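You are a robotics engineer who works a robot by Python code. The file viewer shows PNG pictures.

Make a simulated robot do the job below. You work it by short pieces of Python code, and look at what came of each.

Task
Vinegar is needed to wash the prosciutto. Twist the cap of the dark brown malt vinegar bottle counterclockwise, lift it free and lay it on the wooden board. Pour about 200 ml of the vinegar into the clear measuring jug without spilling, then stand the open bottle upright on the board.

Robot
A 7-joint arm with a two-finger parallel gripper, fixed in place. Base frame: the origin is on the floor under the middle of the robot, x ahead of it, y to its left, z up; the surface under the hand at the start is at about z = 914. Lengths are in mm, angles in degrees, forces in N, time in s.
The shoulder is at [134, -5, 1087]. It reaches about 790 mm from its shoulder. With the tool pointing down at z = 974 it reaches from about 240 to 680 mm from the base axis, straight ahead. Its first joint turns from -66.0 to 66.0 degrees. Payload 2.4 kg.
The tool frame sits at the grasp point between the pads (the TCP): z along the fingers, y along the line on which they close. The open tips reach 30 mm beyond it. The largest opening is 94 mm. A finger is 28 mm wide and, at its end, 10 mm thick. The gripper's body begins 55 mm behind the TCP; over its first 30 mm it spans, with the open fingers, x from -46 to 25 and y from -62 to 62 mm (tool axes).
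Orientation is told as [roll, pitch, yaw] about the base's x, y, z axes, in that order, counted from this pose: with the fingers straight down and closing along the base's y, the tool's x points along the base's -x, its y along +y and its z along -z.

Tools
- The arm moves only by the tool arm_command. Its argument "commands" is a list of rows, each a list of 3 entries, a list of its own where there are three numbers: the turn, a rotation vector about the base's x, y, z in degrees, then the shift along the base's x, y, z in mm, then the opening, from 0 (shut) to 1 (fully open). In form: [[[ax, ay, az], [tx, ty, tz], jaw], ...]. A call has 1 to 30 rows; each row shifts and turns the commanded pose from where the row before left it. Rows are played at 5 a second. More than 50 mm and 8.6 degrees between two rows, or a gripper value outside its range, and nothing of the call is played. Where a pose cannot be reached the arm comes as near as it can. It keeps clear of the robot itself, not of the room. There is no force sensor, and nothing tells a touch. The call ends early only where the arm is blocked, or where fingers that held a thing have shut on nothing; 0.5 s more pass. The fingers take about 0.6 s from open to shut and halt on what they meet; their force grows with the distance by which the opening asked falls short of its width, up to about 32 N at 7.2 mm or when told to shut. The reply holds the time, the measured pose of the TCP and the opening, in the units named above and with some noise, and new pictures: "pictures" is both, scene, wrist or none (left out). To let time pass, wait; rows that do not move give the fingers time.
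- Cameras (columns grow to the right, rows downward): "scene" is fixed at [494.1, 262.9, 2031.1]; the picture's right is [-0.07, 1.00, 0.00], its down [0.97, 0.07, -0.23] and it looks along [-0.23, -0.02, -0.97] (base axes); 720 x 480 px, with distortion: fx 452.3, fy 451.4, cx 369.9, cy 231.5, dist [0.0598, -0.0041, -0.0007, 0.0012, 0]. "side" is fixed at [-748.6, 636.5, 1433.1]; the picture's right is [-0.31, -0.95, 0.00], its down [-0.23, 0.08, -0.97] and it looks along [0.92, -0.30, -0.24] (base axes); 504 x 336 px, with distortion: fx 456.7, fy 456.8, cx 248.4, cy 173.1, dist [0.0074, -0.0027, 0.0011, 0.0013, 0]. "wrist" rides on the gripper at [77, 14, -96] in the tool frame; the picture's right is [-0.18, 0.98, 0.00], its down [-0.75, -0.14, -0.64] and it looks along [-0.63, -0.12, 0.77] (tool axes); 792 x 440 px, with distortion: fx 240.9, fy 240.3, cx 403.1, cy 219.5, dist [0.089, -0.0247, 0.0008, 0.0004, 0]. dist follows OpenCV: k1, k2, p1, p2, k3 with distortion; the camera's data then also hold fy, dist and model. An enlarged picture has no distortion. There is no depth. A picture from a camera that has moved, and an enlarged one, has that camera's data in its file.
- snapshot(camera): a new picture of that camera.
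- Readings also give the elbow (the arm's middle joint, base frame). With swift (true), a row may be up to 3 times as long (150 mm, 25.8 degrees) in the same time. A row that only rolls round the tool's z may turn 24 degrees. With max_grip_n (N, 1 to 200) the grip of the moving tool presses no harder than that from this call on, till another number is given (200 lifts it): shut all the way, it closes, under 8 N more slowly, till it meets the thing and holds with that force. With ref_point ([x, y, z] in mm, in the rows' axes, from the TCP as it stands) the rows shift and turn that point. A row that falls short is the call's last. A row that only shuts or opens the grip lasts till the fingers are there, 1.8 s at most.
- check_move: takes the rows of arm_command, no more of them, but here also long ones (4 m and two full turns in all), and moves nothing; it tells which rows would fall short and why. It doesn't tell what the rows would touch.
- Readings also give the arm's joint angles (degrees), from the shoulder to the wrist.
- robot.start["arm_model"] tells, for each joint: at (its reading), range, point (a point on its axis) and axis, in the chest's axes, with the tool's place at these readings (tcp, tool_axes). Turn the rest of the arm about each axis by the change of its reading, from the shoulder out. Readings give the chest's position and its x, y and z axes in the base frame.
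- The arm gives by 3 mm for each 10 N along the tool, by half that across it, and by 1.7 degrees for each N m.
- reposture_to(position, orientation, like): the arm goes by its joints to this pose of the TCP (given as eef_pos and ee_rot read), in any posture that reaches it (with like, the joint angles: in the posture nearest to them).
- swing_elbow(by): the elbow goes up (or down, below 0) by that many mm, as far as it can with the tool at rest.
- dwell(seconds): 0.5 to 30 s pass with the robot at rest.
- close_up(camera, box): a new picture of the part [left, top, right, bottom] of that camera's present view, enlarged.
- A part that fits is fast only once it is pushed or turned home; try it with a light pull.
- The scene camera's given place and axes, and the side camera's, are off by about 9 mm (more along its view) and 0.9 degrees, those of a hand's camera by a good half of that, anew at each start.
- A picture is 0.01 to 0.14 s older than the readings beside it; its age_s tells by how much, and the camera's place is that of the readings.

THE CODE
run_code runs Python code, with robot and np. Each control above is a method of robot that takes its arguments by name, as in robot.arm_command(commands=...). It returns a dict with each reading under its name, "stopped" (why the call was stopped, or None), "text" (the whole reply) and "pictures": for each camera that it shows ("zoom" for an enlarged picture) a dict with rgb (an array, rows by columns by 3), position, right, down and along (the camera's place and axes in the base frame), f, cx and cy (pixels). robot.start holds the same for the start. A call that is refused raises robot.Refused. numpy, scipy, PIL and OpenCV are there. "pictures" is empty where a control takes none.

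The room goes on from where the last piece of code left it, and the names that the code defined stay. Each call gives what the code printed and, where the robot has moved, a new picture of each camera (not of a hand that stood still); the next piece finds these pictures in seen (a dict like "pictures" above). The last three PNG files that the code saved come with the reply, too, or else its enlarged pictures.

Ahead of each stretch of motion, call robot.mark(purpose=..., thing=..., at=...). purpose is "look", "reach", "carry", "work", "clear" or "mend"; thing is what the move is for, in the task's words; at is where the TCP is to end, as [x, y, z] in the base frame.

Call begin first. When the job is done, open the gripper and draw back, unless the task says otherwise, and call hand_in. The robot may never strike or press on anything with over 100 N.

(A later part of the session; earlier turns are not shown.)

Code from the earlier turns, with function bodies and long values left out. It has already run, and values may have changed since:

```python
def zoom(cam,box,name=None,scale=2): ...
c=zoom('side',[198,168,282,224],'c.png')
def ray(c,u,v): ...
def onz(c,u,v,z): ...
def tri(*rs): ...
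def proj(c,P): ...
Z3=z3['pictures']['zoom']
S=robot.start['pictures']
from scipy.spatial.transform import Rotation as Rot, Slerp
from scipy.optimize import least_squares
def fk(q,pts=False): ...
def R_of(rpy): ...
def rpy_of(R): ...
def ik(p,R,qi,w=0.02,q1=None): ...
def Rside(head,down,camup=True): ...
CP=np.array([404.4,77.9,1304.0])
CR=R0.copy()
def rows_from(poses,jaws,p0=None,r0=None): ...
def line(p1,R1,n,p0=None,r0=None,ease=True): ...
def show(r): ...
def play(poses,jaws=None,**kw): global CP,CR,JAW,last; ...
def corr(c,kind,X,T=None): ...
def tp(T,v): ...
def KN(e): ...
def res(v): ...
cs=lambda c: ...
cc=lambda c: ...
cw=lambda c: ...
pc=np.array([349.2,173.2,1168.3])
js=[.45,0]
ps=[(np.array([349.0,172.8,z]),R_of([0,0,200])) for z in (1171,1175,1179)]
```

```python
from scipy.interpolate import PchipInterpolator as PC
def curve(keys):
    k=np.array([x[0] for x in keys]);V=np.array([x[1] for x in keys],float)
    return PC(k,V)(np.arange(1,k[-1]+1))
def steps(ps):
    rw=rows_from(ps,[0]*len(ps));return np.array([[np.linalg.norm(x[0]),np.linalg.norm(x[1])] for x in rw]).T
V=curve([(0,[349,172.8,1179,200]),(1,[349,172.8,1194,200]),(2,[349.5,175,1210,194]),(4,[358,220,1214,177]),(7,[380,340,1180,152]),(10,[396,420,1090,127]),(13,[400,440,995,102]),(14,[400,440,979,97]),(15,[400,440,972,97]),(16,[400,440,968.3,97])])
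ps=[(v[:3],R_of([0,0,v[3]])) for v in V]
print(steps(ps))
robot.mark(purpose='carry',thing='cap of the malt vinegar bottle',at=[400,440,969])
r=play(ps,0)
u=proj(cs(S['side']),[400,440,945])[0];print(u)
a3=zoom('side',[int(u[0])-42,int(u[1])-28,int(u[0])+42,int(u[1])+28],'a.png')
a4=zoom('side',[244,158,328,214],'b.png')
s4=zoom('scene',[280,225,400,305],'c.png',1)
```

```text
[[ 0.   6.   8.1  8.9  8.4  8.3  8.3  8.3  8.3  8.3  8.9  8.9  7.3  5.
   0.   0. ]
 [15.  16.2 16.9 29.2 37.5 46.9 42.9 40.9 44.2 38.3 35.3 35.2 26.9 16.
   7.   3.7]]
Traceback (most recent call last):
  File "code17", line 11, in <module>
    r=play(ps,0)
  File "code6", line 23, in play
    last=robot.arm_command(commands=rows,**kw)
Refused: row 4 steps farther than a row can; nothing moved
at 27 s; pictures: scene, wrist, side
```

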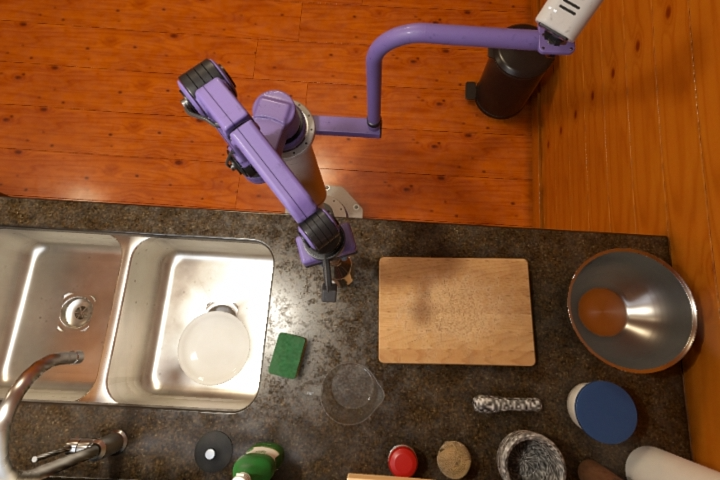

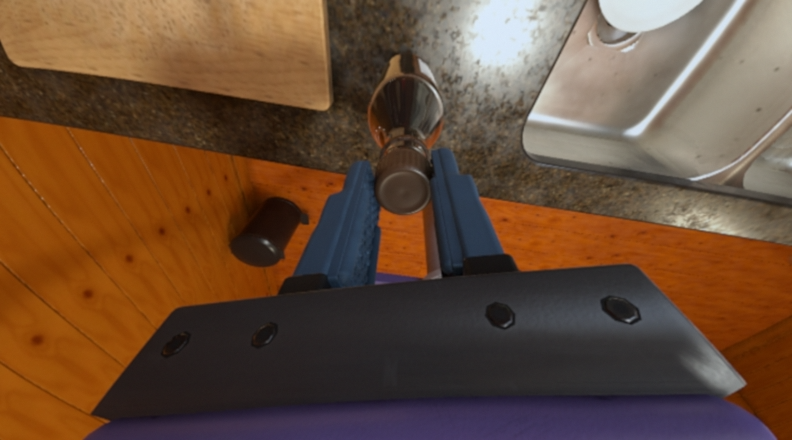

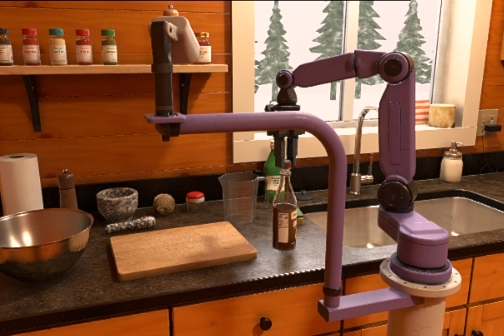

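```python
yaws=200-np.cumsum([0,6]+[8.4]*11+[4.6,0,0])
ps=[(v[:3],R_of([0,0,y])) for v,y in zip(V,yaws)]
robot.mark(purpose='carry',thing='cap of the malt vinegar bottle',at=[400,440,969])
r=play(ps,0)
u=proj(cs(S['side']),[400,440,945])[0];print(u)
a3=zoom('side',[int(u[0])-42,int(u[1])-28,int(u[0])+42,int(u[1])+28],'a.png')
a4=zoom('side',[244,158,328,214],'b.png')
s4=zoom('scene',[280,225,400,305],'c.png',1)
```

```text
t 30.6 pos [398.4, 439.5, 970.0] rot [-0.1, 0.1, 97.1] w 30.3 q [-20.9, -34.2, 49.3, 73.4, -0.2, 57.3, -42.0] stop None | cmd [400.  440.  968.3] [ 0.  0. 97.]
[185.4 242.7]
at 31 s; pictures: scene, wrist, side, a.png, b.png, c.png
```

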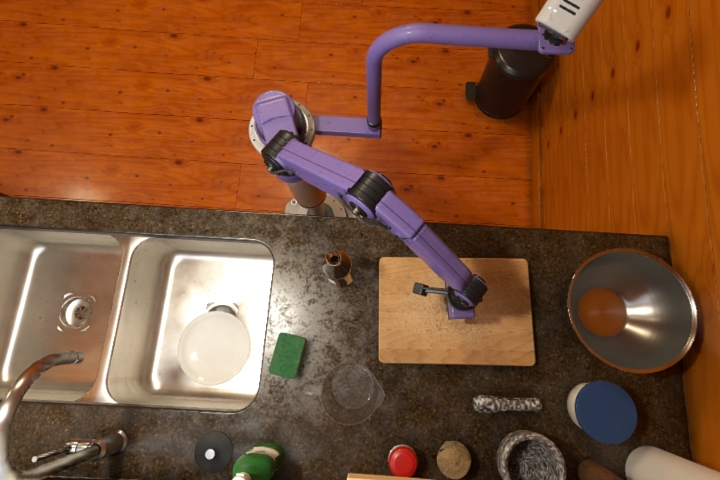

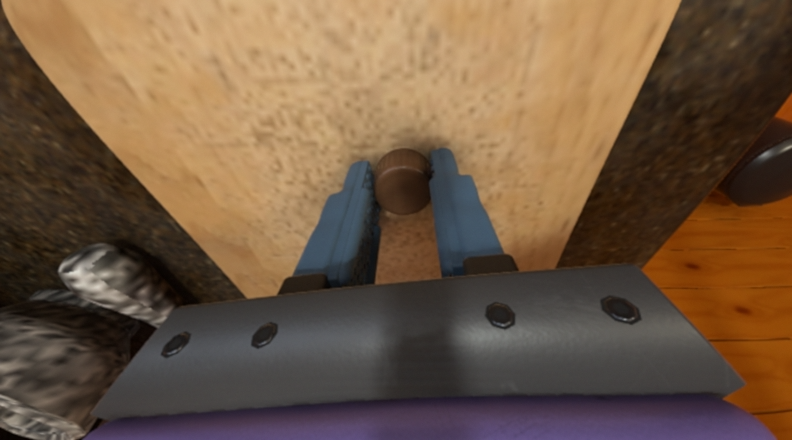

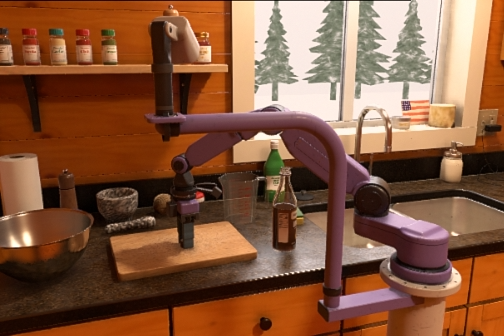

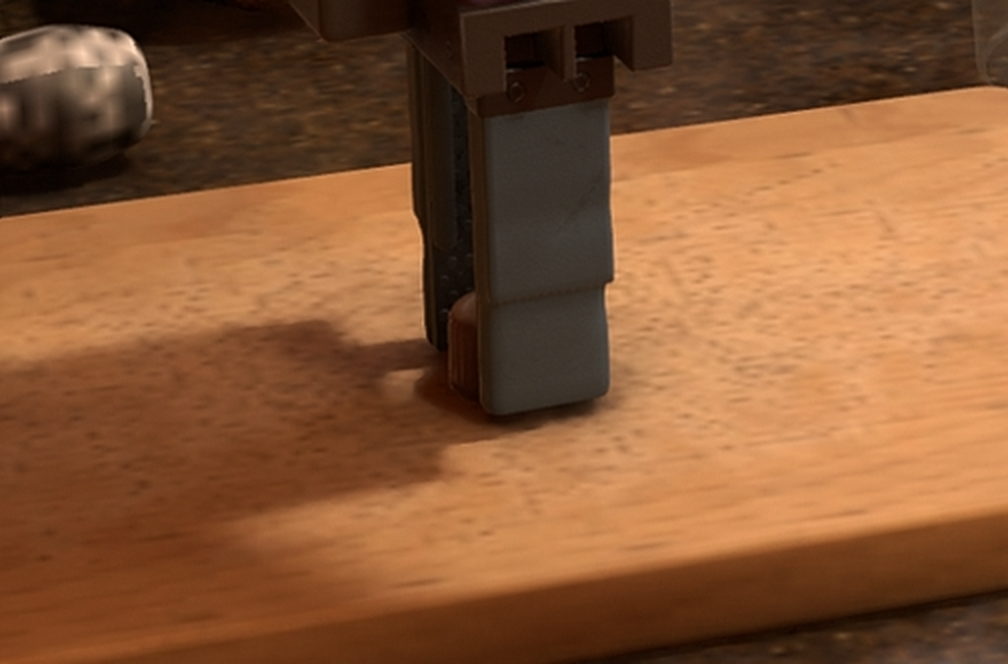

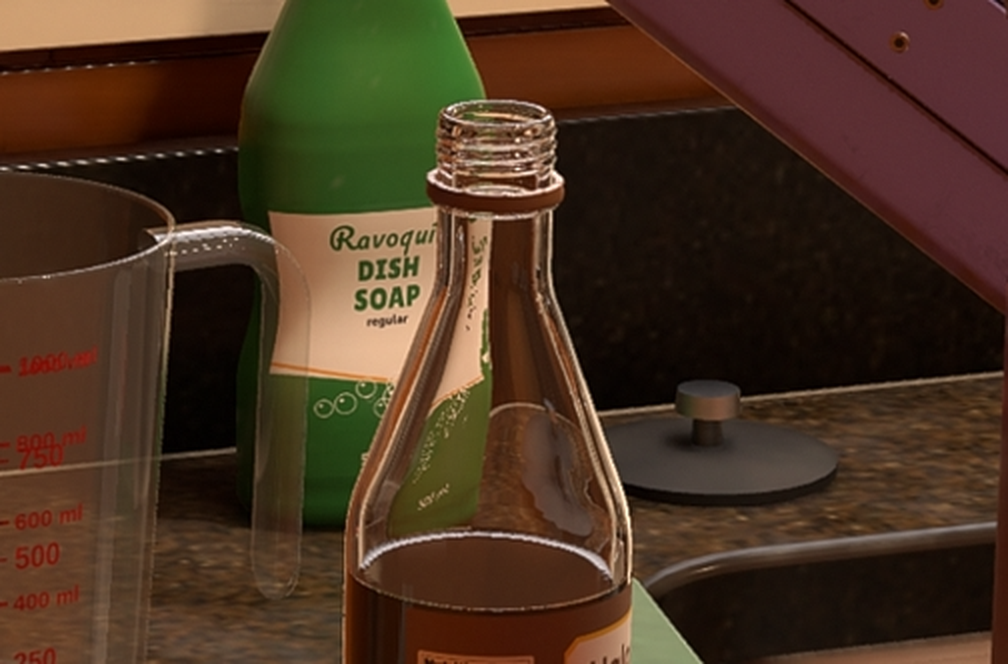

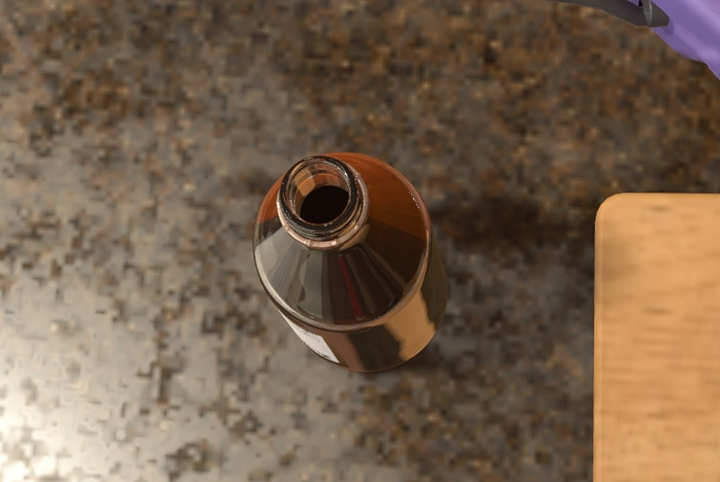

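```python
print('mouth',tri(ray(cs(a4),495/2,113/2),ray(cc(s4),318,194)))
print('faucet',tri(ray(cc(seen['scene']),78,358),ray(cs(seen['side']),388,152)),tri(ray(cc(seen['scene']),118,441),ray(cs(S['side']),355,193)))
BC=np.array([348.6,172.6])
def hand_pts():
    P=[]
    for x in (-14,14):
        for y in (-64,-47,47,64):
            for z in (-45,-20,0,30):P.append([x,y,z])
    for x in (-46,0,25):
        for y in np.linspace(-70,70,7):
            for z in (-55,-85,-115):P.append([x,y,z])
    for x in (60,85,110):
        for y in (-5,14,35):
            for z in (-85,-110,-135):P.append([x,y,z])
    for t in np.linspace(0,6.28,12):
        for z in (-140,-170,-200,-235):P.append([45*np.cos(t),45*np.sin(t),z])
    return np.array(P,float)
HP=hand_pts()
def prof(h): return np.interp(h,[0,128,140,188,196,232],[32.5,32.5,30,14,13,13.5])
def d_bottle(P):
    h=np.clip(P[:,2]-914,0,232);dr=np.maximum(np.linalg.norm(P[:,:2]-BC,axis=1)-prof(h),0);return np.hypot(dr,P[:,2]-914-h)
def sim(ps,q):
    for i,(p,R) in enumerate(ps):
        q,e=ik(p,R,q);_,_,J=fk(q,True)
        H=p+HP@R.T;F=np.linspace(J[4],J[5],10)
        print(i+1,p,'q',q,'e %.1f'%e,'hand-bottle %.0f fore %.0f minz %.0f'%(d_bottle(H).min(),d_bottle(F).min()-40,H[:,2].min()),J[5])
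    return q
def Ryt(y,t): return Rot.from_euler('x',t,degrees=True).as_matrix()@R_of([0,0,y])
V=curve([(0,[400,440,968.3]),(1,[400,440,985]),(3,[400,432,1055]),(7,[398,385,1195]),(11,[390,260,1262]),(15,[375,120,1255]),(19,[358,62,1175]),(23,[350,55,1070]),(26,[349,70,1012]),(27,[349,88,1000])])
n=len(V)
s_=np.r_[0,np.cumsum([.6]+[1]*24+[.6])];s_/=s_[-1]
ps=[(v,Ryt(97-187*k,90*k)) for v,k in zip(V,s_)]
print(steps(ps));print(ps[-1][1])
qe=sim(ps+[(np.array([349,181,1000.]),ps[-1][1])],np.array(r['joint angles']))
print(robot.check_move(commands=rows_from(ps+[(np.array([349,181,1000.]),ps[-1][1])],[1]*(n+1)))['text'])
```

```text
mouth (array([ 348.9,  172.8, 1146.5]), [0.13141456965162876, 0.13141456965161463])
faucet (array([ 567.2, -301. , 1117. ]), [1.4573736035049536, 1.4573736035047897]) (array([ 754.1, -297.1,  917.3]), [1.624091198326592, 1.624091198326606])
[[ 0.   4.9  8.2  8.2  8.2  8.2  8.2  8.2  8.2  8.2  8.2  8.2  8.2  8.2
   8.2  8.2  8.2  8.2  8.2  8.2  8.2  8.2  8.2  8.2  8.2  8.2  4.9]
 [16.7 31.8 38.7 38.  40.2 38.2 32.3 32.7 38.3 39.1 35.5 36.7 39.9 36.8
  27.7 22.8 27.3 28.7 25.9 25.3 28.  27.7 24.6 21.8 20.5 18.2 21.6]]
[[-0.  1.  0.]
 [ 0.  0.  1.]
 [ 1.  0. -0.]]
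1 [400. 440. 985.] q [-21.1 -33.9  47.8  72.6   0.   59.6 -42. ] e 0.0 hand-bottle 132 fore 144 minz 955 [ 400.  440. 1183.]
2 [ 400.   437.4 1016.7] q [-20.6 -33.8  43.5  73.5   1.4  61.3 -38.8] e 0.0 hand-bottle 136 fore 153 minz 986 [ 400.   430.  1214.6]
3 [ 400.  432. 1055.] q [-19.7 -33.6  38.   75.    3.9  62.4 -33.5] e 0.0 hand-bottle 129 fore 163 minz 1023 [ 400.   412.3 1252. ]
4 [ 399.8  424.7 1092.3] q [-18.9 -33.1  32.9  76.    6.4  63.8 -28.1] e 0.0 hand-bottle 122 fore 175 minz 1058 [ 399.8  392.7 1287.7]
5 [ 399.4  414.2 1131.2] q [-18.1 -32.3  27.9  76.5   8.9  66.  -22.8] e 0.0 hand-bottle 117 fore 189 minz 1094 [ 399.4  370.1 1324.2]
6 [ 398.8  400.9 1166.9] q [-17.1 -31.4  23.1  76.8  11.7  68.  -17.6] e 0.0 hand-bottle 120 fore 204 minz 1126 [ 398.8  344.9 1356.9]
7 [ 398.  385. 1195.] q [-15.8 -30.5  18.8  78.1  14.7  69.  -12.8] e 0.0 hand-bottle 127 fore 215 minz 1150 [ 398.   317.3 1381.1]
8 [ 396.8  362.1 1218.2] q [-13.7 -29.6  14.   80.9  18.1  69.4  -8.8] e 0.0 hand-bottle 134 fore 224 minz 1169 [ 396.8  282.9 1399.7]
9 [ 394.9  330.5 1239.8] q [-10.7 -28.6   8.7  84.4  22.   70.4  -5.7] e 0.0 hand-bottle 136 fore 234 minz 1187 [ 394.9  240.1 1416. ]
10 [ 392.6  294.9 1255.8] q [ -7.  -27.3   3.6  88.4  26.4  71.4  -3.7] e 0.0 hand-bottle 109 fore 241 minz 1199 [ 392.6  193.8 1426. ]
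11 [ 390.  260. 1262.] q [ -3.  -26.   -0.7  93.4  31.2  71.9  -2.6] e 0.0 hand-bottle 84 fore 242 minz 1201 [ 390.   148.5 1425.6]
12 [ 386.9  223.4 1261.5] q [  1.7 -24.4  -4.4  98.9  36.4  72.7  -2.8] e 0.0 hand-bottle 63 fore 240 minz 1198 [ 386.9  101.9 1417.8]
13 [ 383.2  183.7 1260.1] q [  7.  -22.5  -7.3 103.7  41.3  75.   -3.5] e 0.0 hand-bottle 54 fore 245 minz 1194 [ 383.2   52.7 1408.6]
14 [ 379.1  147.2 1257.9] q [ 12.2 -20.4  -8.9 107.5  45.7  78.2  -3.8] e 0.0 hand-bottle 60 fore 256 minz 1191 [ 379.1    7.2 1397.9]
15 [ 375.  120. 1255.] q [ 16.3 -18.5  -9.6 110.6  49.3  81.1  -3. ] e 0.0 hand-bottle 72 fore 266 minz 1187 [ 375.   -28.5 1386. ]
16 [ 370.6  100.  1244.9] q [ 19.5 -16.8  -9.5 114.7  52.7  82.8  -2.4] e 0.0 hand-bottle 77 fore 269 minz 1175 [ 370.6  -56.3 1366.5]
17 [ 365.9   82.3 1224.7] q [ 22.4 -15.3  -8.2 120.1  55.6  83.4  -3.3] e 0.0 hand-bottle 81 fore 267 minz 1154 [ 365.9  -81.3 1336.3]
18 [ 361.4   69.  1199.7] q [ 24.6 -13.9  -5.6 125.7  58.3  83.3  -4.9] e 0.0 hand-bottle 85 fore 263 minz 1130 [ 361.4 -101.3 1300.8]
19 [ 358.   62. 1175.] q [ 25.9 -12.7  -1.9 130.4  60.8  82.8  -6.2] e 0.0 hand-bottle 78 fore 258 minz 1107 [ 358.  -114.2 1265.3]
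20 [ 355.3   59.1 1150. ] q [ 26.5 -11.7   3.1 134.4  63.4  82.2  -7.7] e 0.0 hand-bottle 68 fore 254 minz 1085 [ 355.3 -122.3 1229.1]
21 [ 352.9   56.9 1122.2] q [ 27.  -10.7   9.9 137.5  65.8  81.6 -10.1] e 0.0 hand-bottle 66 fore 252 minz 1062 [ 352.9 -129.1 1189.9]
22 [ 351.1   55.5 1094.6] q [ 27.3  -9.9  18.1 139.4  67.8  81.3 -12.4] e 0.0 hand-bottle 71 fore 252 minz 1036 [ 351.  -134.4 1150.6]
23 [ 350.   55. 1070.] q [ 27.5  -9.2  26.5 139.7  69.3  81.7 -13.5] e 0.0 hand-bottle 69 fore 254 minz 1011 [ 350.  -138.  1114.1]
24 [ 349.5   57.  1048.3] q [ 27.3  -8.8  34.6 139.1  70.7  82.7 -13.3] e 0.0 hand-bottle 66 fore 250 minz 992 [ 349.5 -138.4 1080.3]
25 [ 349.1   62.3 1028.5] q [ 26.6  -8.6  42.4 137.9  72.   84.2 -12.1] e 0.0 hand-bottle 58 fore 236 minz 975 [ 349.1 -134.7 1048.2]
26 [ 349.   70. 1012.] q [ 25.6  -8.5  49.3 136.2  73.2  86.2  -9.7] e 0.0 hand-bottle 53 fore 228 minz 963 [ 349.  -127.9 1019.4]
27 [ 349.   88. 1000.] q [ 23.2  -9.   54.  135.5  76.   87.7  -9.2] e 0.0 hand-bottle 39 fore 210 minz 954 [ 349. -110. 1000.]
28 [ 349.  181. 1000.] q [ 10.  -11.7  54.4 138.7  91.6  90.4 -13.1] e 0.0 hand-bottle 14 fore 117 minz 954 [ 349.  -17. 1000.]
every row is in reach
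at 31 s; pictures: scene, wrist, side
```

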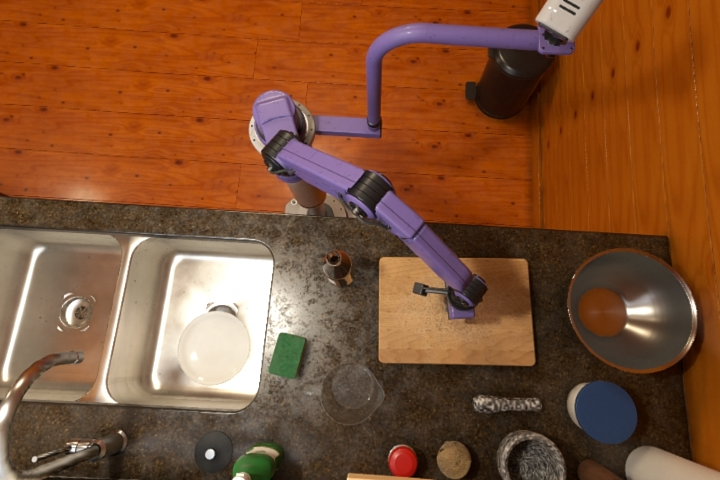

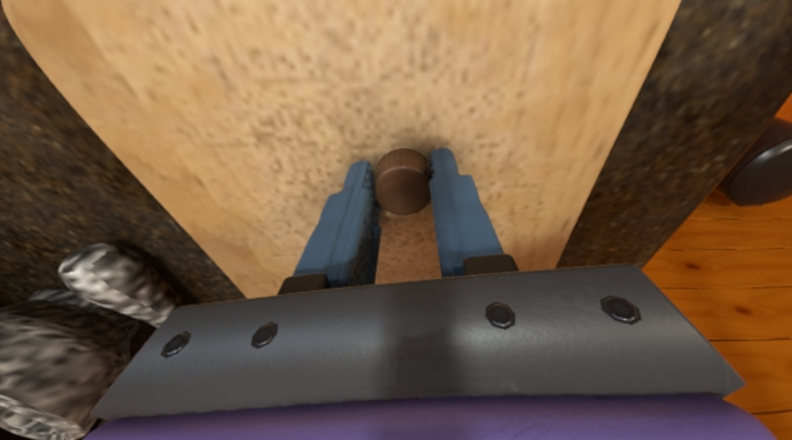

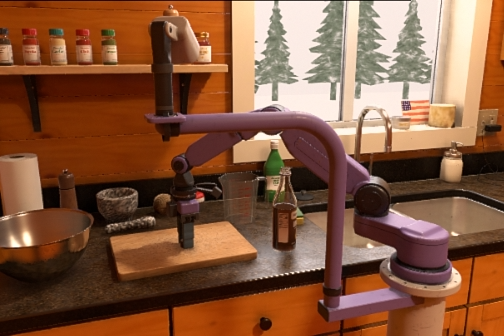

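```python
robot.mark(purpose='clear',thing='cap of the malt vinegar bottle',at=[400,440,985])
r=play([(CP.copy(),CR.copy()),ps[0]],[.55,.55])
robot.mark(purpose='reach',thing='malt vinegar bottle',at=[349,181,1000])
r=play(ps[1:],list(np.minimum(1,np.linspace(.6,1.6,len(ps)-1))))
a3=zoom('side',[230,170,380,270],'a.png')
s4=zoom('scene',[230,210,400,323],'c.png',1)
```

```text
t 31.9 pos [399.0, 440.1, 985.8] rot [0.0, 0.1, 97.1] w 51.5 q [-21.1, -33.9, 47.6, 72.7, -0.2, 59.7, -42.1] stop None | cmd [400. 440. 985.] [ 0.  0. 97.]
code6:26: UserWarning: Gimbal lock detected. Setting third angle to zero since it is not possible to uniquely determine all angles.
  show(last)
t 37.6 pos [348.8, 87.1, 1000.2] rot [-33.9, 89.8, -124.0] w 93.3 q [24.6, -11.1, 53.8, 135.4, 76.8, 87.7, -8.9] stop None | cmd [ 349.   88. 1000.] [90. 90.  0.]
at 38 s; pictures: scene, wrist, side, a.png, c.png
```

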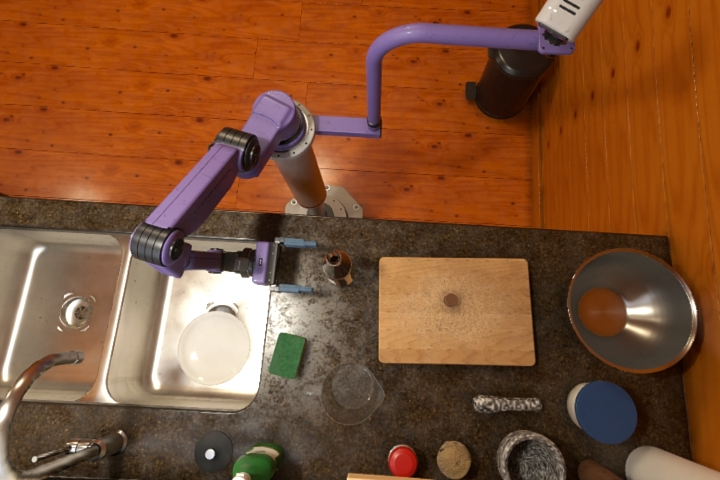

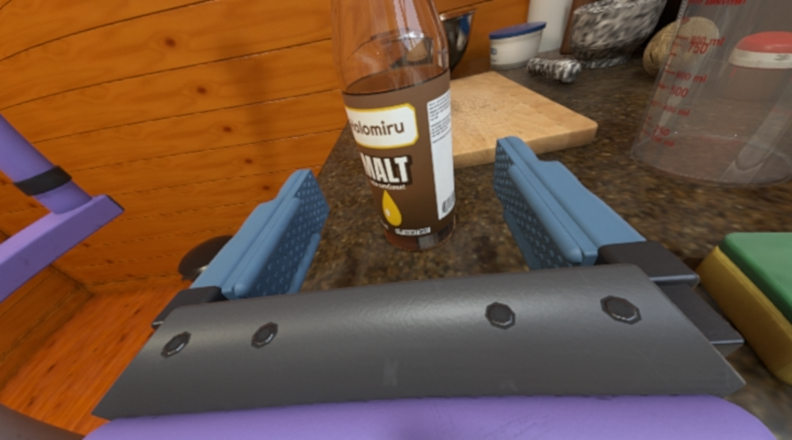

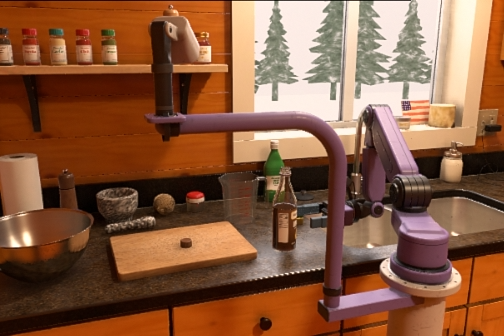

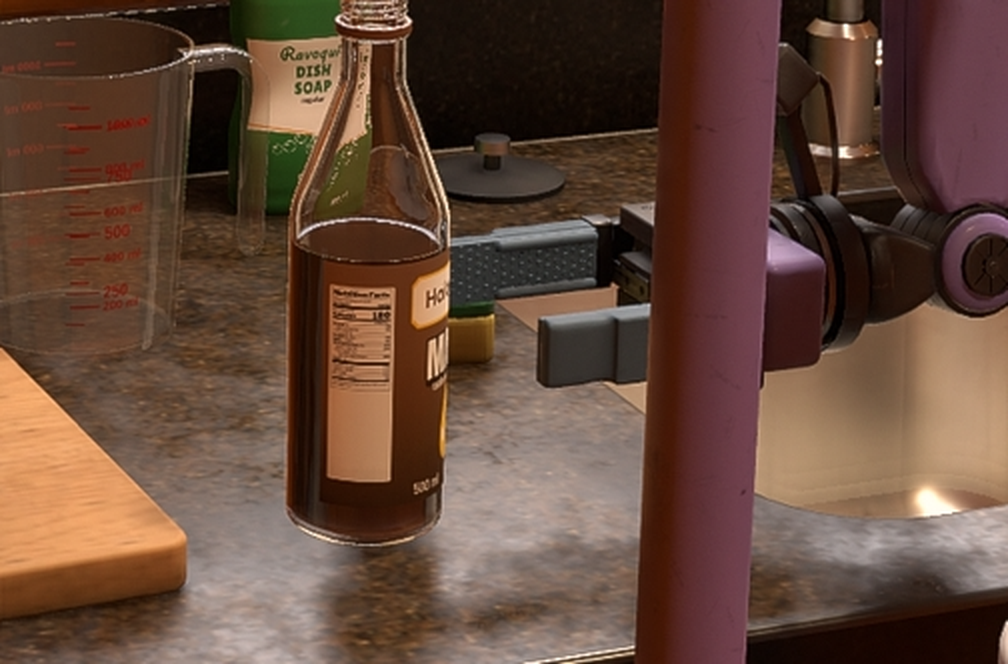

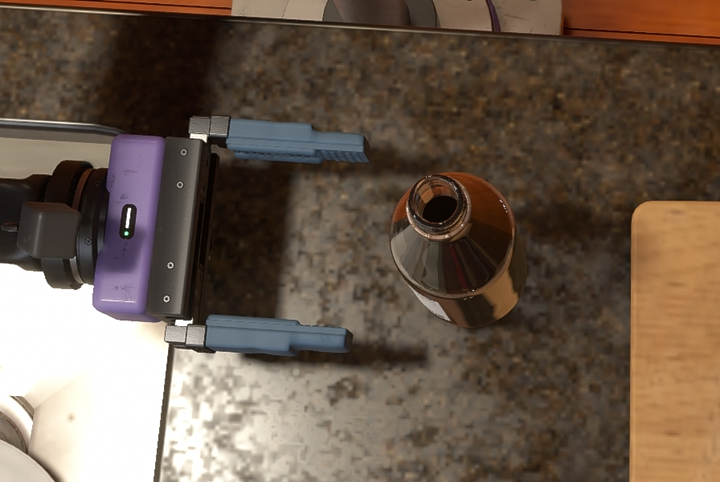

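```python
import warnings;warnings.filterwarnings('ignore')
RS=CR.copy()
robot.mark(purpose='reach',thing='malt vinegar bottle',at=[349,181,1000])
ps=[(np.array([349.1,y,1000]),RS) for y in (108,135,160,175,181,181,181)]
r=play(ps,[1,1,1,1,1,1,0])
a3=zoom('side',[230,160,380,260],'a.png')
s4=zoom('scene',[260,220,410,320],'b.png',1)
j0=zoom('side',[198,180,282,236],'c.png')
def vol_left(t,ri=31.0,head=0):
    h=np.linspace(5,232.5,456);rr=np.interp(h,[5,132,141,193,233],[ri,ri,ri-1.5,10.5,10.2])
    t=np.radians(t);zl=232.5*np.cos(t)-10.2*np.sin(t)+head
    d=np.clip((zl-h*np.cos(t))/np.sin(t)/rr,-1,1)
    A=rr**2*(np.arccos(-d)+d*np.sqrt(1-d*d))
    return np.trapezoid(A,h)/1000
for ri in (30,31,32):
    V0=np.pi*ri**2*119.5/1000
    print(ri,round(V0),[(t,round(V0-vol_left(t,ri))) for t in range(70,93,2)])
```

```text
t 40.0 pos [349.7, 181.3, 1000.7] rot [4.0, 89.9, -85.9] w 70.0 q [10.8, -13.0, 54.1, 138.6, 92.1, 90.3, -12.7] stop None | cmd [ 349.1  181.  1000. ] [90. 90.  0.]
30 338 [(70, -110), (72, -102), (74, -91), (76, -76), (78, -55), (80, -25), (82, 18), (84, 65), (86, 115), (88, 165), (90, 214), (92, 259)]
31 361 [(70, -115), (72, -107), (74, -95), (76, -79), (78, -56), (80, -22), (82, 22), (84, 72), (86, 123), (88, 175), (90, 225), (92, 272)]
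32 384 [(70, -120), (72, -111), (74, -98), (76, -81), (78, -56), (80, -20), (82, 27), (84, 78), (86, 132), (88, 185), (90, 237), (92, 285)]
at 40 s; pictures: scene, wrist, side, a.png, b.png, c.png
```

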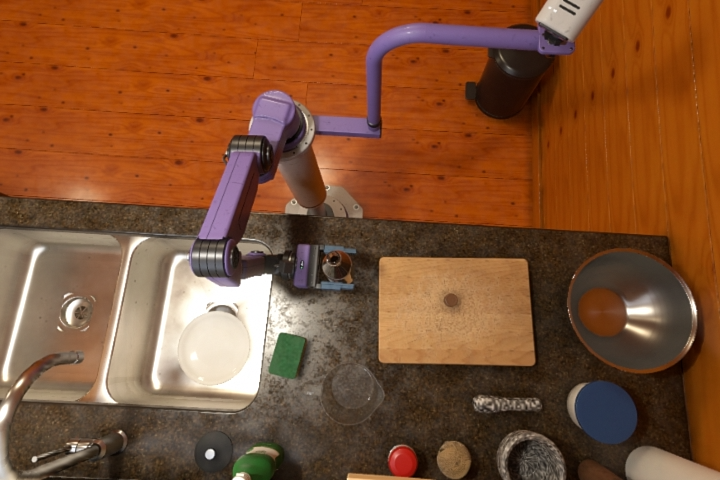

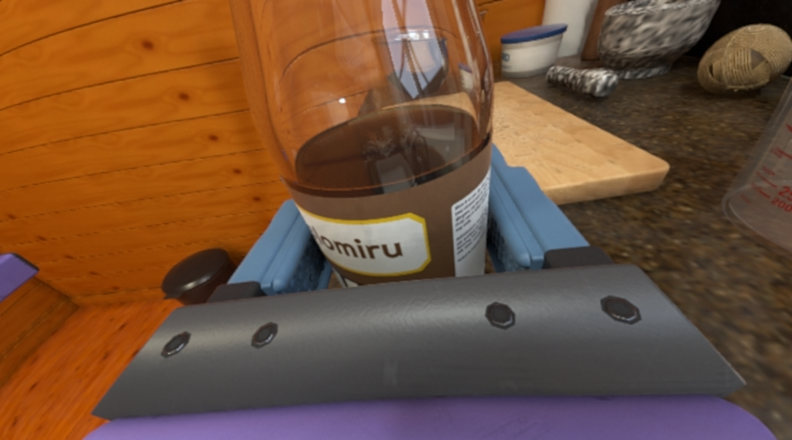

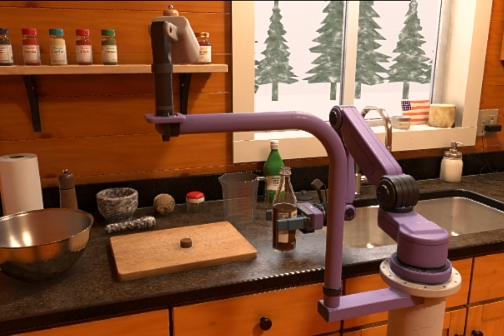

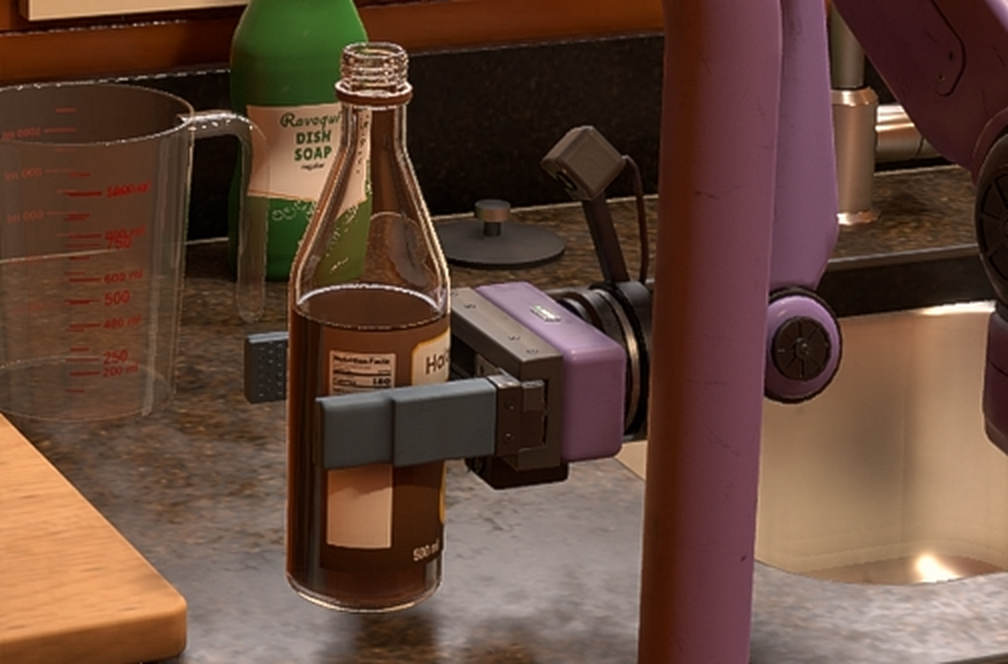

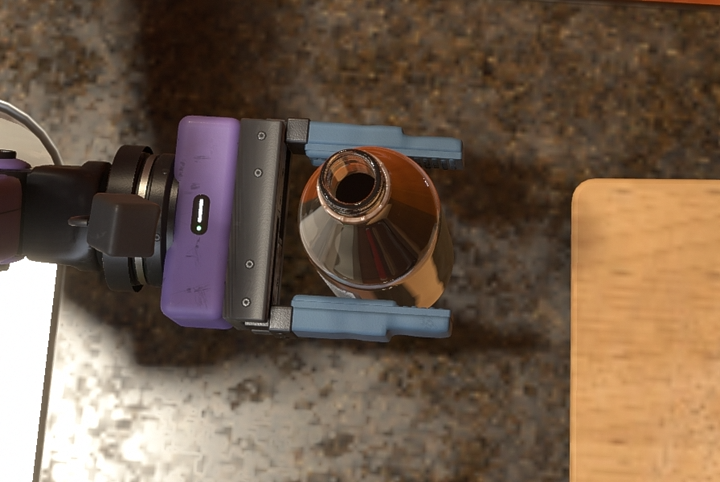

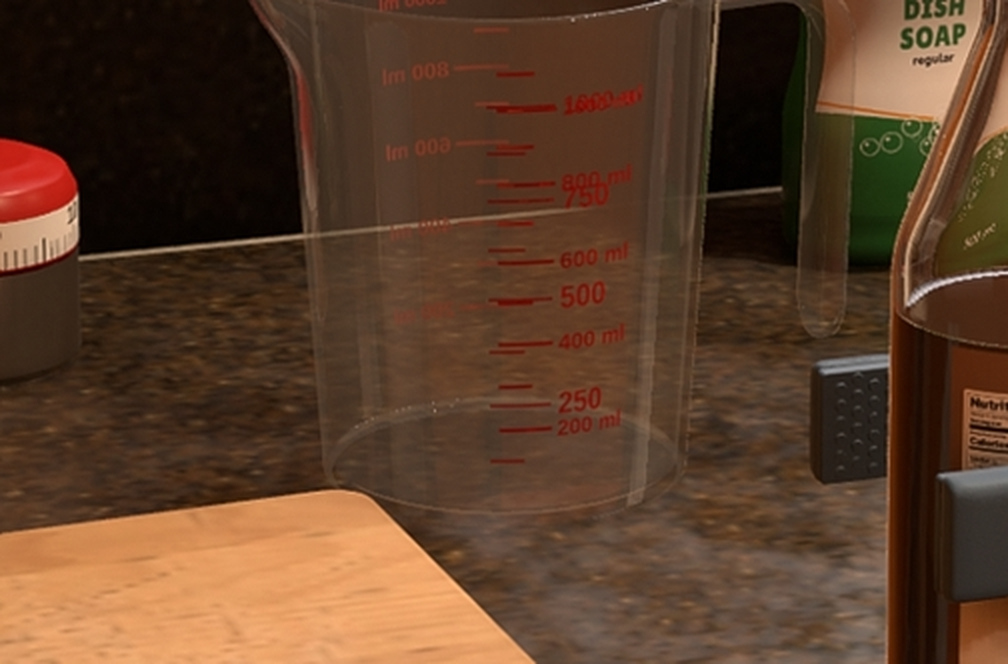

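```python
sn=robot.snapshot(camera='wrist');print(sn['text'],sn.keys())
s5=zoom('scene',[295,240,385,300],'a.png',2);print(s5['f'])
w6=zoom('wrist',[230,110,570,300],'b.png',2)
a5=zoom('side',[250,195,334,251],'c.png')
print(r['text'])
```

```text
taken dict_keys(['stopped', 'text', 'taken', 'pictures'])
3622.4
time_s: 40.0
eef_pos: [349.7, 181.3, 1000.7]
ee_rot: [4.0, 89.9, -85.9]
width: 70.0
joint angles: [10.8, -13.0, 54.1, 138.6, 92.1, 90.3, -12.7]
elbow: [379.6, -15.9, 1269.3]
joints allow a turn about the tool's z of: [180.0, -160.0]
chest position: [-0.1, -0.1, 1119.7]
chest axes: [[1.0, 0.0, 0.0], [0.0, 1.0, 0.0], [0.0, 0.0, 1.0]]
at 40 s; pictures: a.png, b.png, c.png
```

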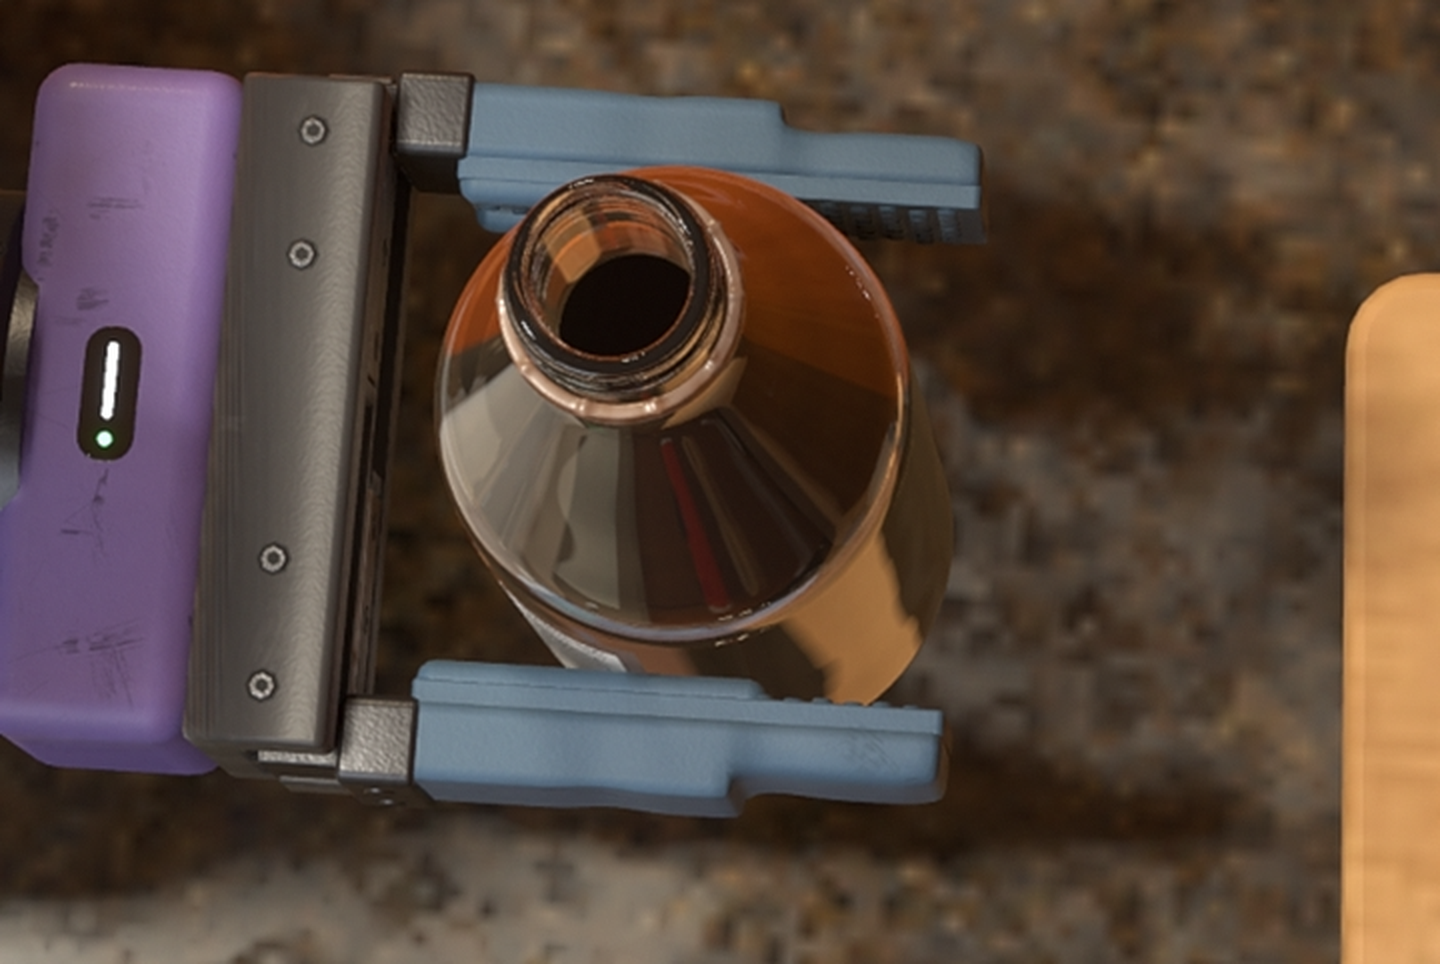

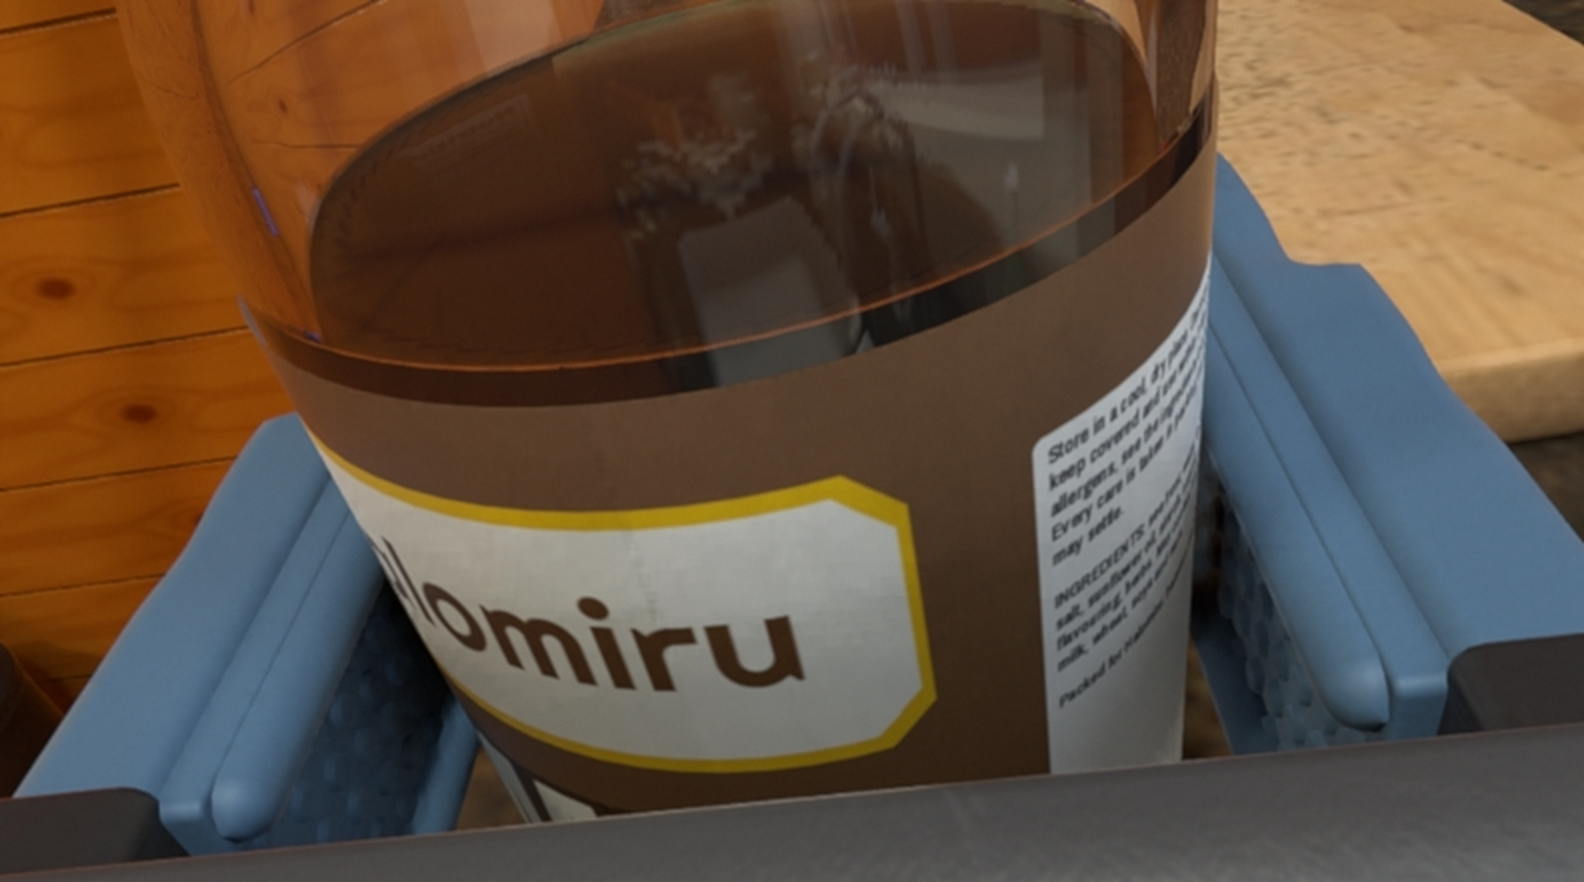

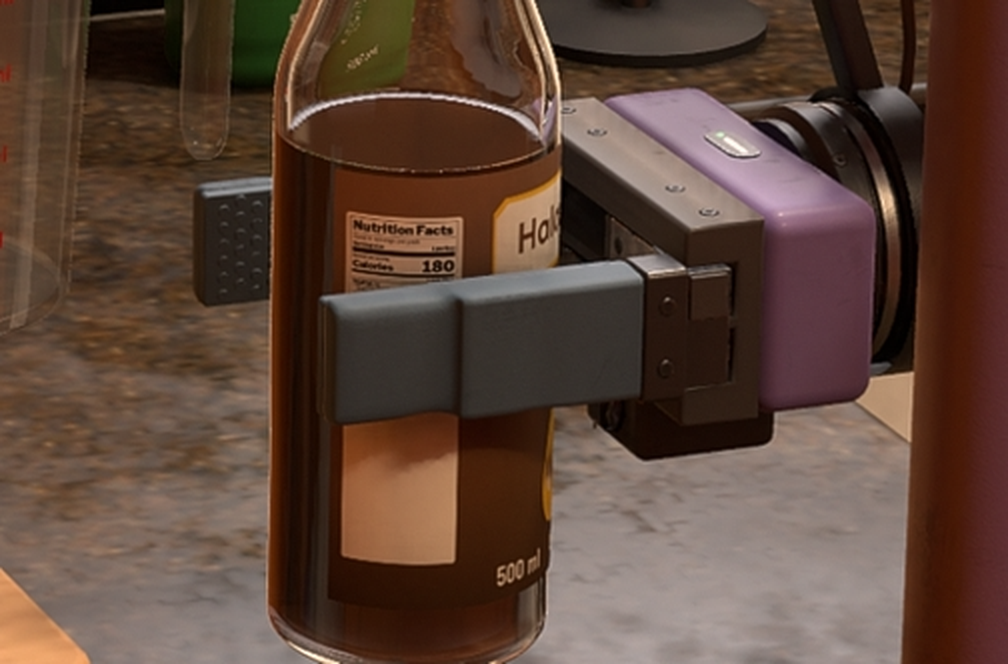

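```python
rimpx=[(199,232),(355,67),(358,404),(240,345),(232,135),(478,340),(450,98)]
Q=np.array([onz(cc(Z3),u,v,1060)[:2] for u,v in rimpx])
sol=least_squares(lambda v:np.linalg.norm(Q-v[:2],axis=1)-v[2],[610,219,60]);print(sol.x,sol.fun)
JC=sol.x[:2];JR=sol.x[2]
print(proj(cs(c),[[JC[0]-JR*.956,JC[1]+JR*.293,1060],[JC[0]+JR*.956,JC[1]-JR*.293,1060]])*2)
th=np.linspace(0,6.283,90)
JP=np.vstack([np.c_[JC[0]+rr*np.cos(th),JC[1]+rr*np.sin(th),np.full(90,z)] for rr,z in zip(np.linspace(49,JR,8),np.linspace(914,1060,8))]+[np.array([[x,y,z] for x in (595,625) for y in (115,130,150) for z in (1000,1030,1058)])])
ML=np.array([146,0,-8.5])
def pose_m(M,t):
    R=Rot.from_euler('y',t,degrees=True).as_matrix()@RS
    return np.array(M)-R@ML,R
def clear_jug(p,R):
    L=(JP-p)@R;h=L[:,0]+86.5;rad=np.hypot(L[:,1],L[:,2]+8.5)
    hh=np.linspace(0,232.5,100);pr=np.interp(hh,[0,130,141,193,210,211,216,217,233],[33.2,33.2,31.5,13,13,15.7,15.7,13.5,13.5])
    d=np.hypot(h[:,None]-hh,np.maximum(rad[:,None]-pr,0)).min()
    H=p+HP@R.T
    return d,np.linalg.norm(H[:,None]-JP,axis=2).min(),H[:,2].min()
MP=np.array([585,JC[1],1099])
pe,_=pose_m(MP+[0,0,3],77);print(pe)
V=curve([(0,[349.1,181,1000,0]),(2,[349.1,181,1016,0]),(5,[362,190,1058,7]),(9,[398,212,1080,30]),(13,[430,pe[1],1079,55]),(17,[441,pe[1],1073,71]),(21,[*pe,77])])
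ps=[(v[:3],pose_m([0,0,0],v[3])[1]) for v in V]
print(steps(ps))
for (p,R),v in zip(ps,V): print(v,'mouth',p+R@ML,np.array(clear_jug(p,R)))
for t in (80,85,90,93): print(t,np.array(clear_jug(*pose_m(MP,t))))
ex=[pose_m(MP,t) for t in (85,93)]
print(robot.check_move(commands=rows_from(ps+ex,[0]*23))['text'])
print(ik(*ex[-1],np.array(r['joint angles'])))
```

```text
[609.4 220.1  59. ] [ 0.2  0.2  0.8 -0.6 -0.2 -0.5 -0. ]
[[502.1 162.2]
 [500.5  53.1]]
[ 442.7  228.6 1069.2]
[[ 0.   0.   1.1  2.6  3.3  4.3  5.8  6.5  6.4  6.4  6.7  6.4  5.5  4.8
   4.5  3.8  2.8  2.1  1.8  1.4  0.7]
 [ 6.9  9.1 13.8 17.3 14.2 11.8 13.1 12.8 10.9 10.4 10.7  9.1  6.   4.
   3.7  3.1  2.   1.3  1.2  1.   0.8]]
[ 349.1  181.  1006.9    0. ] mouth [ 349.1  172.5 1152.9] [172.7 140.1 960.9]
[ 349.1  181.  1016.     0. ] mouth [ 349.1  172.5 1162. ] [172.4 139.2 970. ]
[ 351.2  182.5 1029.5    1.1] mouth [ 354.   174.  1175.5] [169.5 136.2 982.2]
[ 356.1  186.  1045.7    3.7] mouth [ 365.6  177.5 1191.4] [163.3 129.6 995.3]
[ 362.  190. 1058.    7.] mouth [ 379.8  181.5 1202.9] [ 156.5  123.2 1003.8]
[ 369.3  194.7 1066.    11.3] mouth [ 397.9  186.2 1209.1] [ 148.   115.9 1007.1]
[ 378.6  200.5 1073.    17.1] mouth [ 421.6  192.  1212.6] [ 136.5  107.1 1008.5]
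[ 388.7  206.6 1078.1   23.6] mouth [ 447.2  198.1 1211.8] [ 123.4   98.2 1007.9]
[ 398.  212. 1080.   30.] mouth [ 471.   203.5 1206.4] [ 110.5   90.2 1005.2]
[ 407.   217.3 1079.9   36.4] mouth [ 493.6  208.8 1197.5] [  97.2   83.8 1001.4]
[ 416.2  222.7 1079.7   43.1] mouth [ 515.9  214.2 1186.4] [ 83.3  77.1 998.3]
[ 424.3  226.9 1079.4   49.5] mouth [ 535.3  218.4 1174.3] [ 71.1  72.4 996.3]
[ 430.   228.6 1079.    55. ] mouth [ 549.6  220.1 1162.7] [ 61.2  69.3 995.3]
[ 433.9  228.6 1078.    59.8] mouth [ 560.1  220.1 1151.4] [ 52.7  58.7 994.4]
[ 437.2  228.6 1076.4   64.3] mouth [ 568.8  220.1 1139.6] [ 44.   49.2 993.4]
[ 439.6  228.6 1074.5   68.2] mouth [ 575.2  220.1 1128.8] [ 36.2  41.8 992.4]
[ 441.   228.6 1073.    71. ] mouth [ 579.   220.1 1120.5] [ 30.5  37.5 991.8]
[ 441.7  228.6 1071.9   73.1] mouth [ 581.4  220.1 1114.3] [ 26.3  35.2 991.5]
[ 442.2  228.6 1070.8   75. ] mouth [ 583.2  220.1 1108.7] [ 22.5  33.9 991.3]
[ 442.6  228.6 1069.9   76.3] mouth [ 584.5  220.1 1104.4] [ 19.5  33.4 991. ]
[ 442.7  228.6 1069.2   77. ] mouth [ 585.   220.1 1102. ] [ 17.8  33.3 990.6]
80 [ 17.9  34.5 996.7]
85 [  22.1   36.6 1012.5]
90 [  26.1   38.7 1029. ]
93 [  27.6   40.  1035.4]
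every row is in reach
(array([  3.9, -11.4,  33.9, 124.5,  96.9,  87.3, 114.4]), np.float64(0.018688449071348923))
at 40 s; pictures: scene, wrist, side
```

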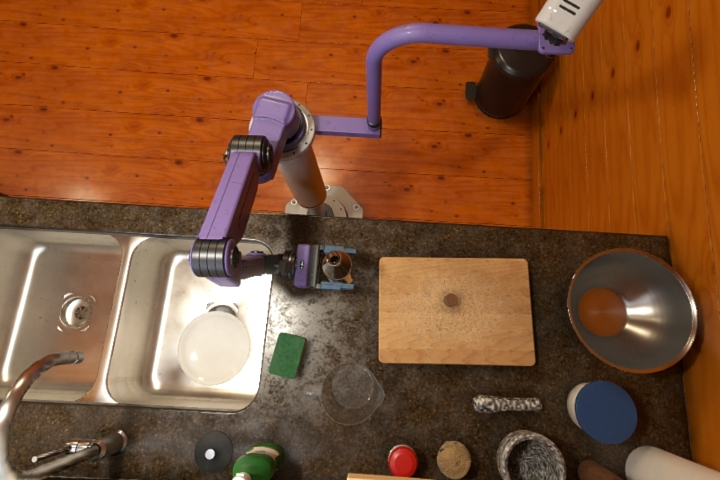

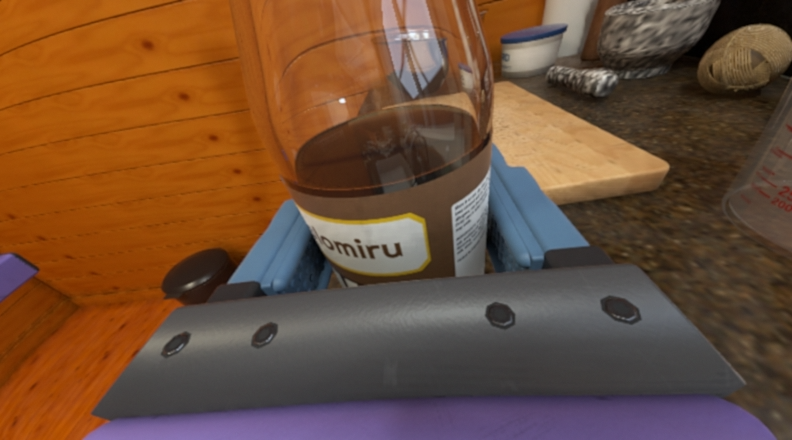

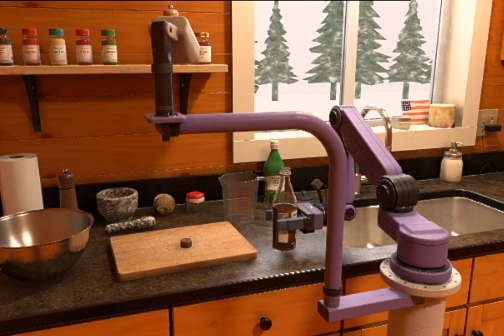

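```python
V=curve([(0,[349.1,181,1000,0]),(2,[349.1,181,1016,0]),(5,[362,190,1058,7]),(9,[398,212,1080,30]),(13,[431,pe[1],1079,54]),(17,[442,pe[1],1073.5,69]),(20,[443.5,pe[1],1071,73])])
ps=[(v[:3],pose_m([0,0,0],v[3])[1]) for v in V]
robot.mark(purpose='carry',thing='malt vinegar bottle',at=[443.5,228.6,1071])
r=play(ps,0)
def tilt(r): 
    x=R_of(r['ee_rot'])[:,0];return np.degrees(np.arccos(x[2]))
print('tilt',tilt(r))
a6=zoom('side',[200,150,338,242],'a.png')
s6=zoom('scene',[250,280,460,430],'b.png',1)
M=np.array(r['eef_pos'])+R_of(r['ee_rot'])@ML
print(M,proj(cs(a6),M)*2,proj(cc(s6),M))
```

```text
t 44.3 pos [443.9, 227.9, 1072.7] rot [-89.8, 17.0, 180.0] w 70.0 q [2.0, -8.4, 40.8, 122.8, 96.2, 88.0, 89.3] stop None | cmd [ 443.5  228.6 1071. ] [-90.  17. 180.]
tilt 73.0
[ 583.5  219.4 1115.4] [[312.   85.1]] [[339.4 330. ]]
at 44 s; pictures: scene, wrist, side, a.png, b.png
```

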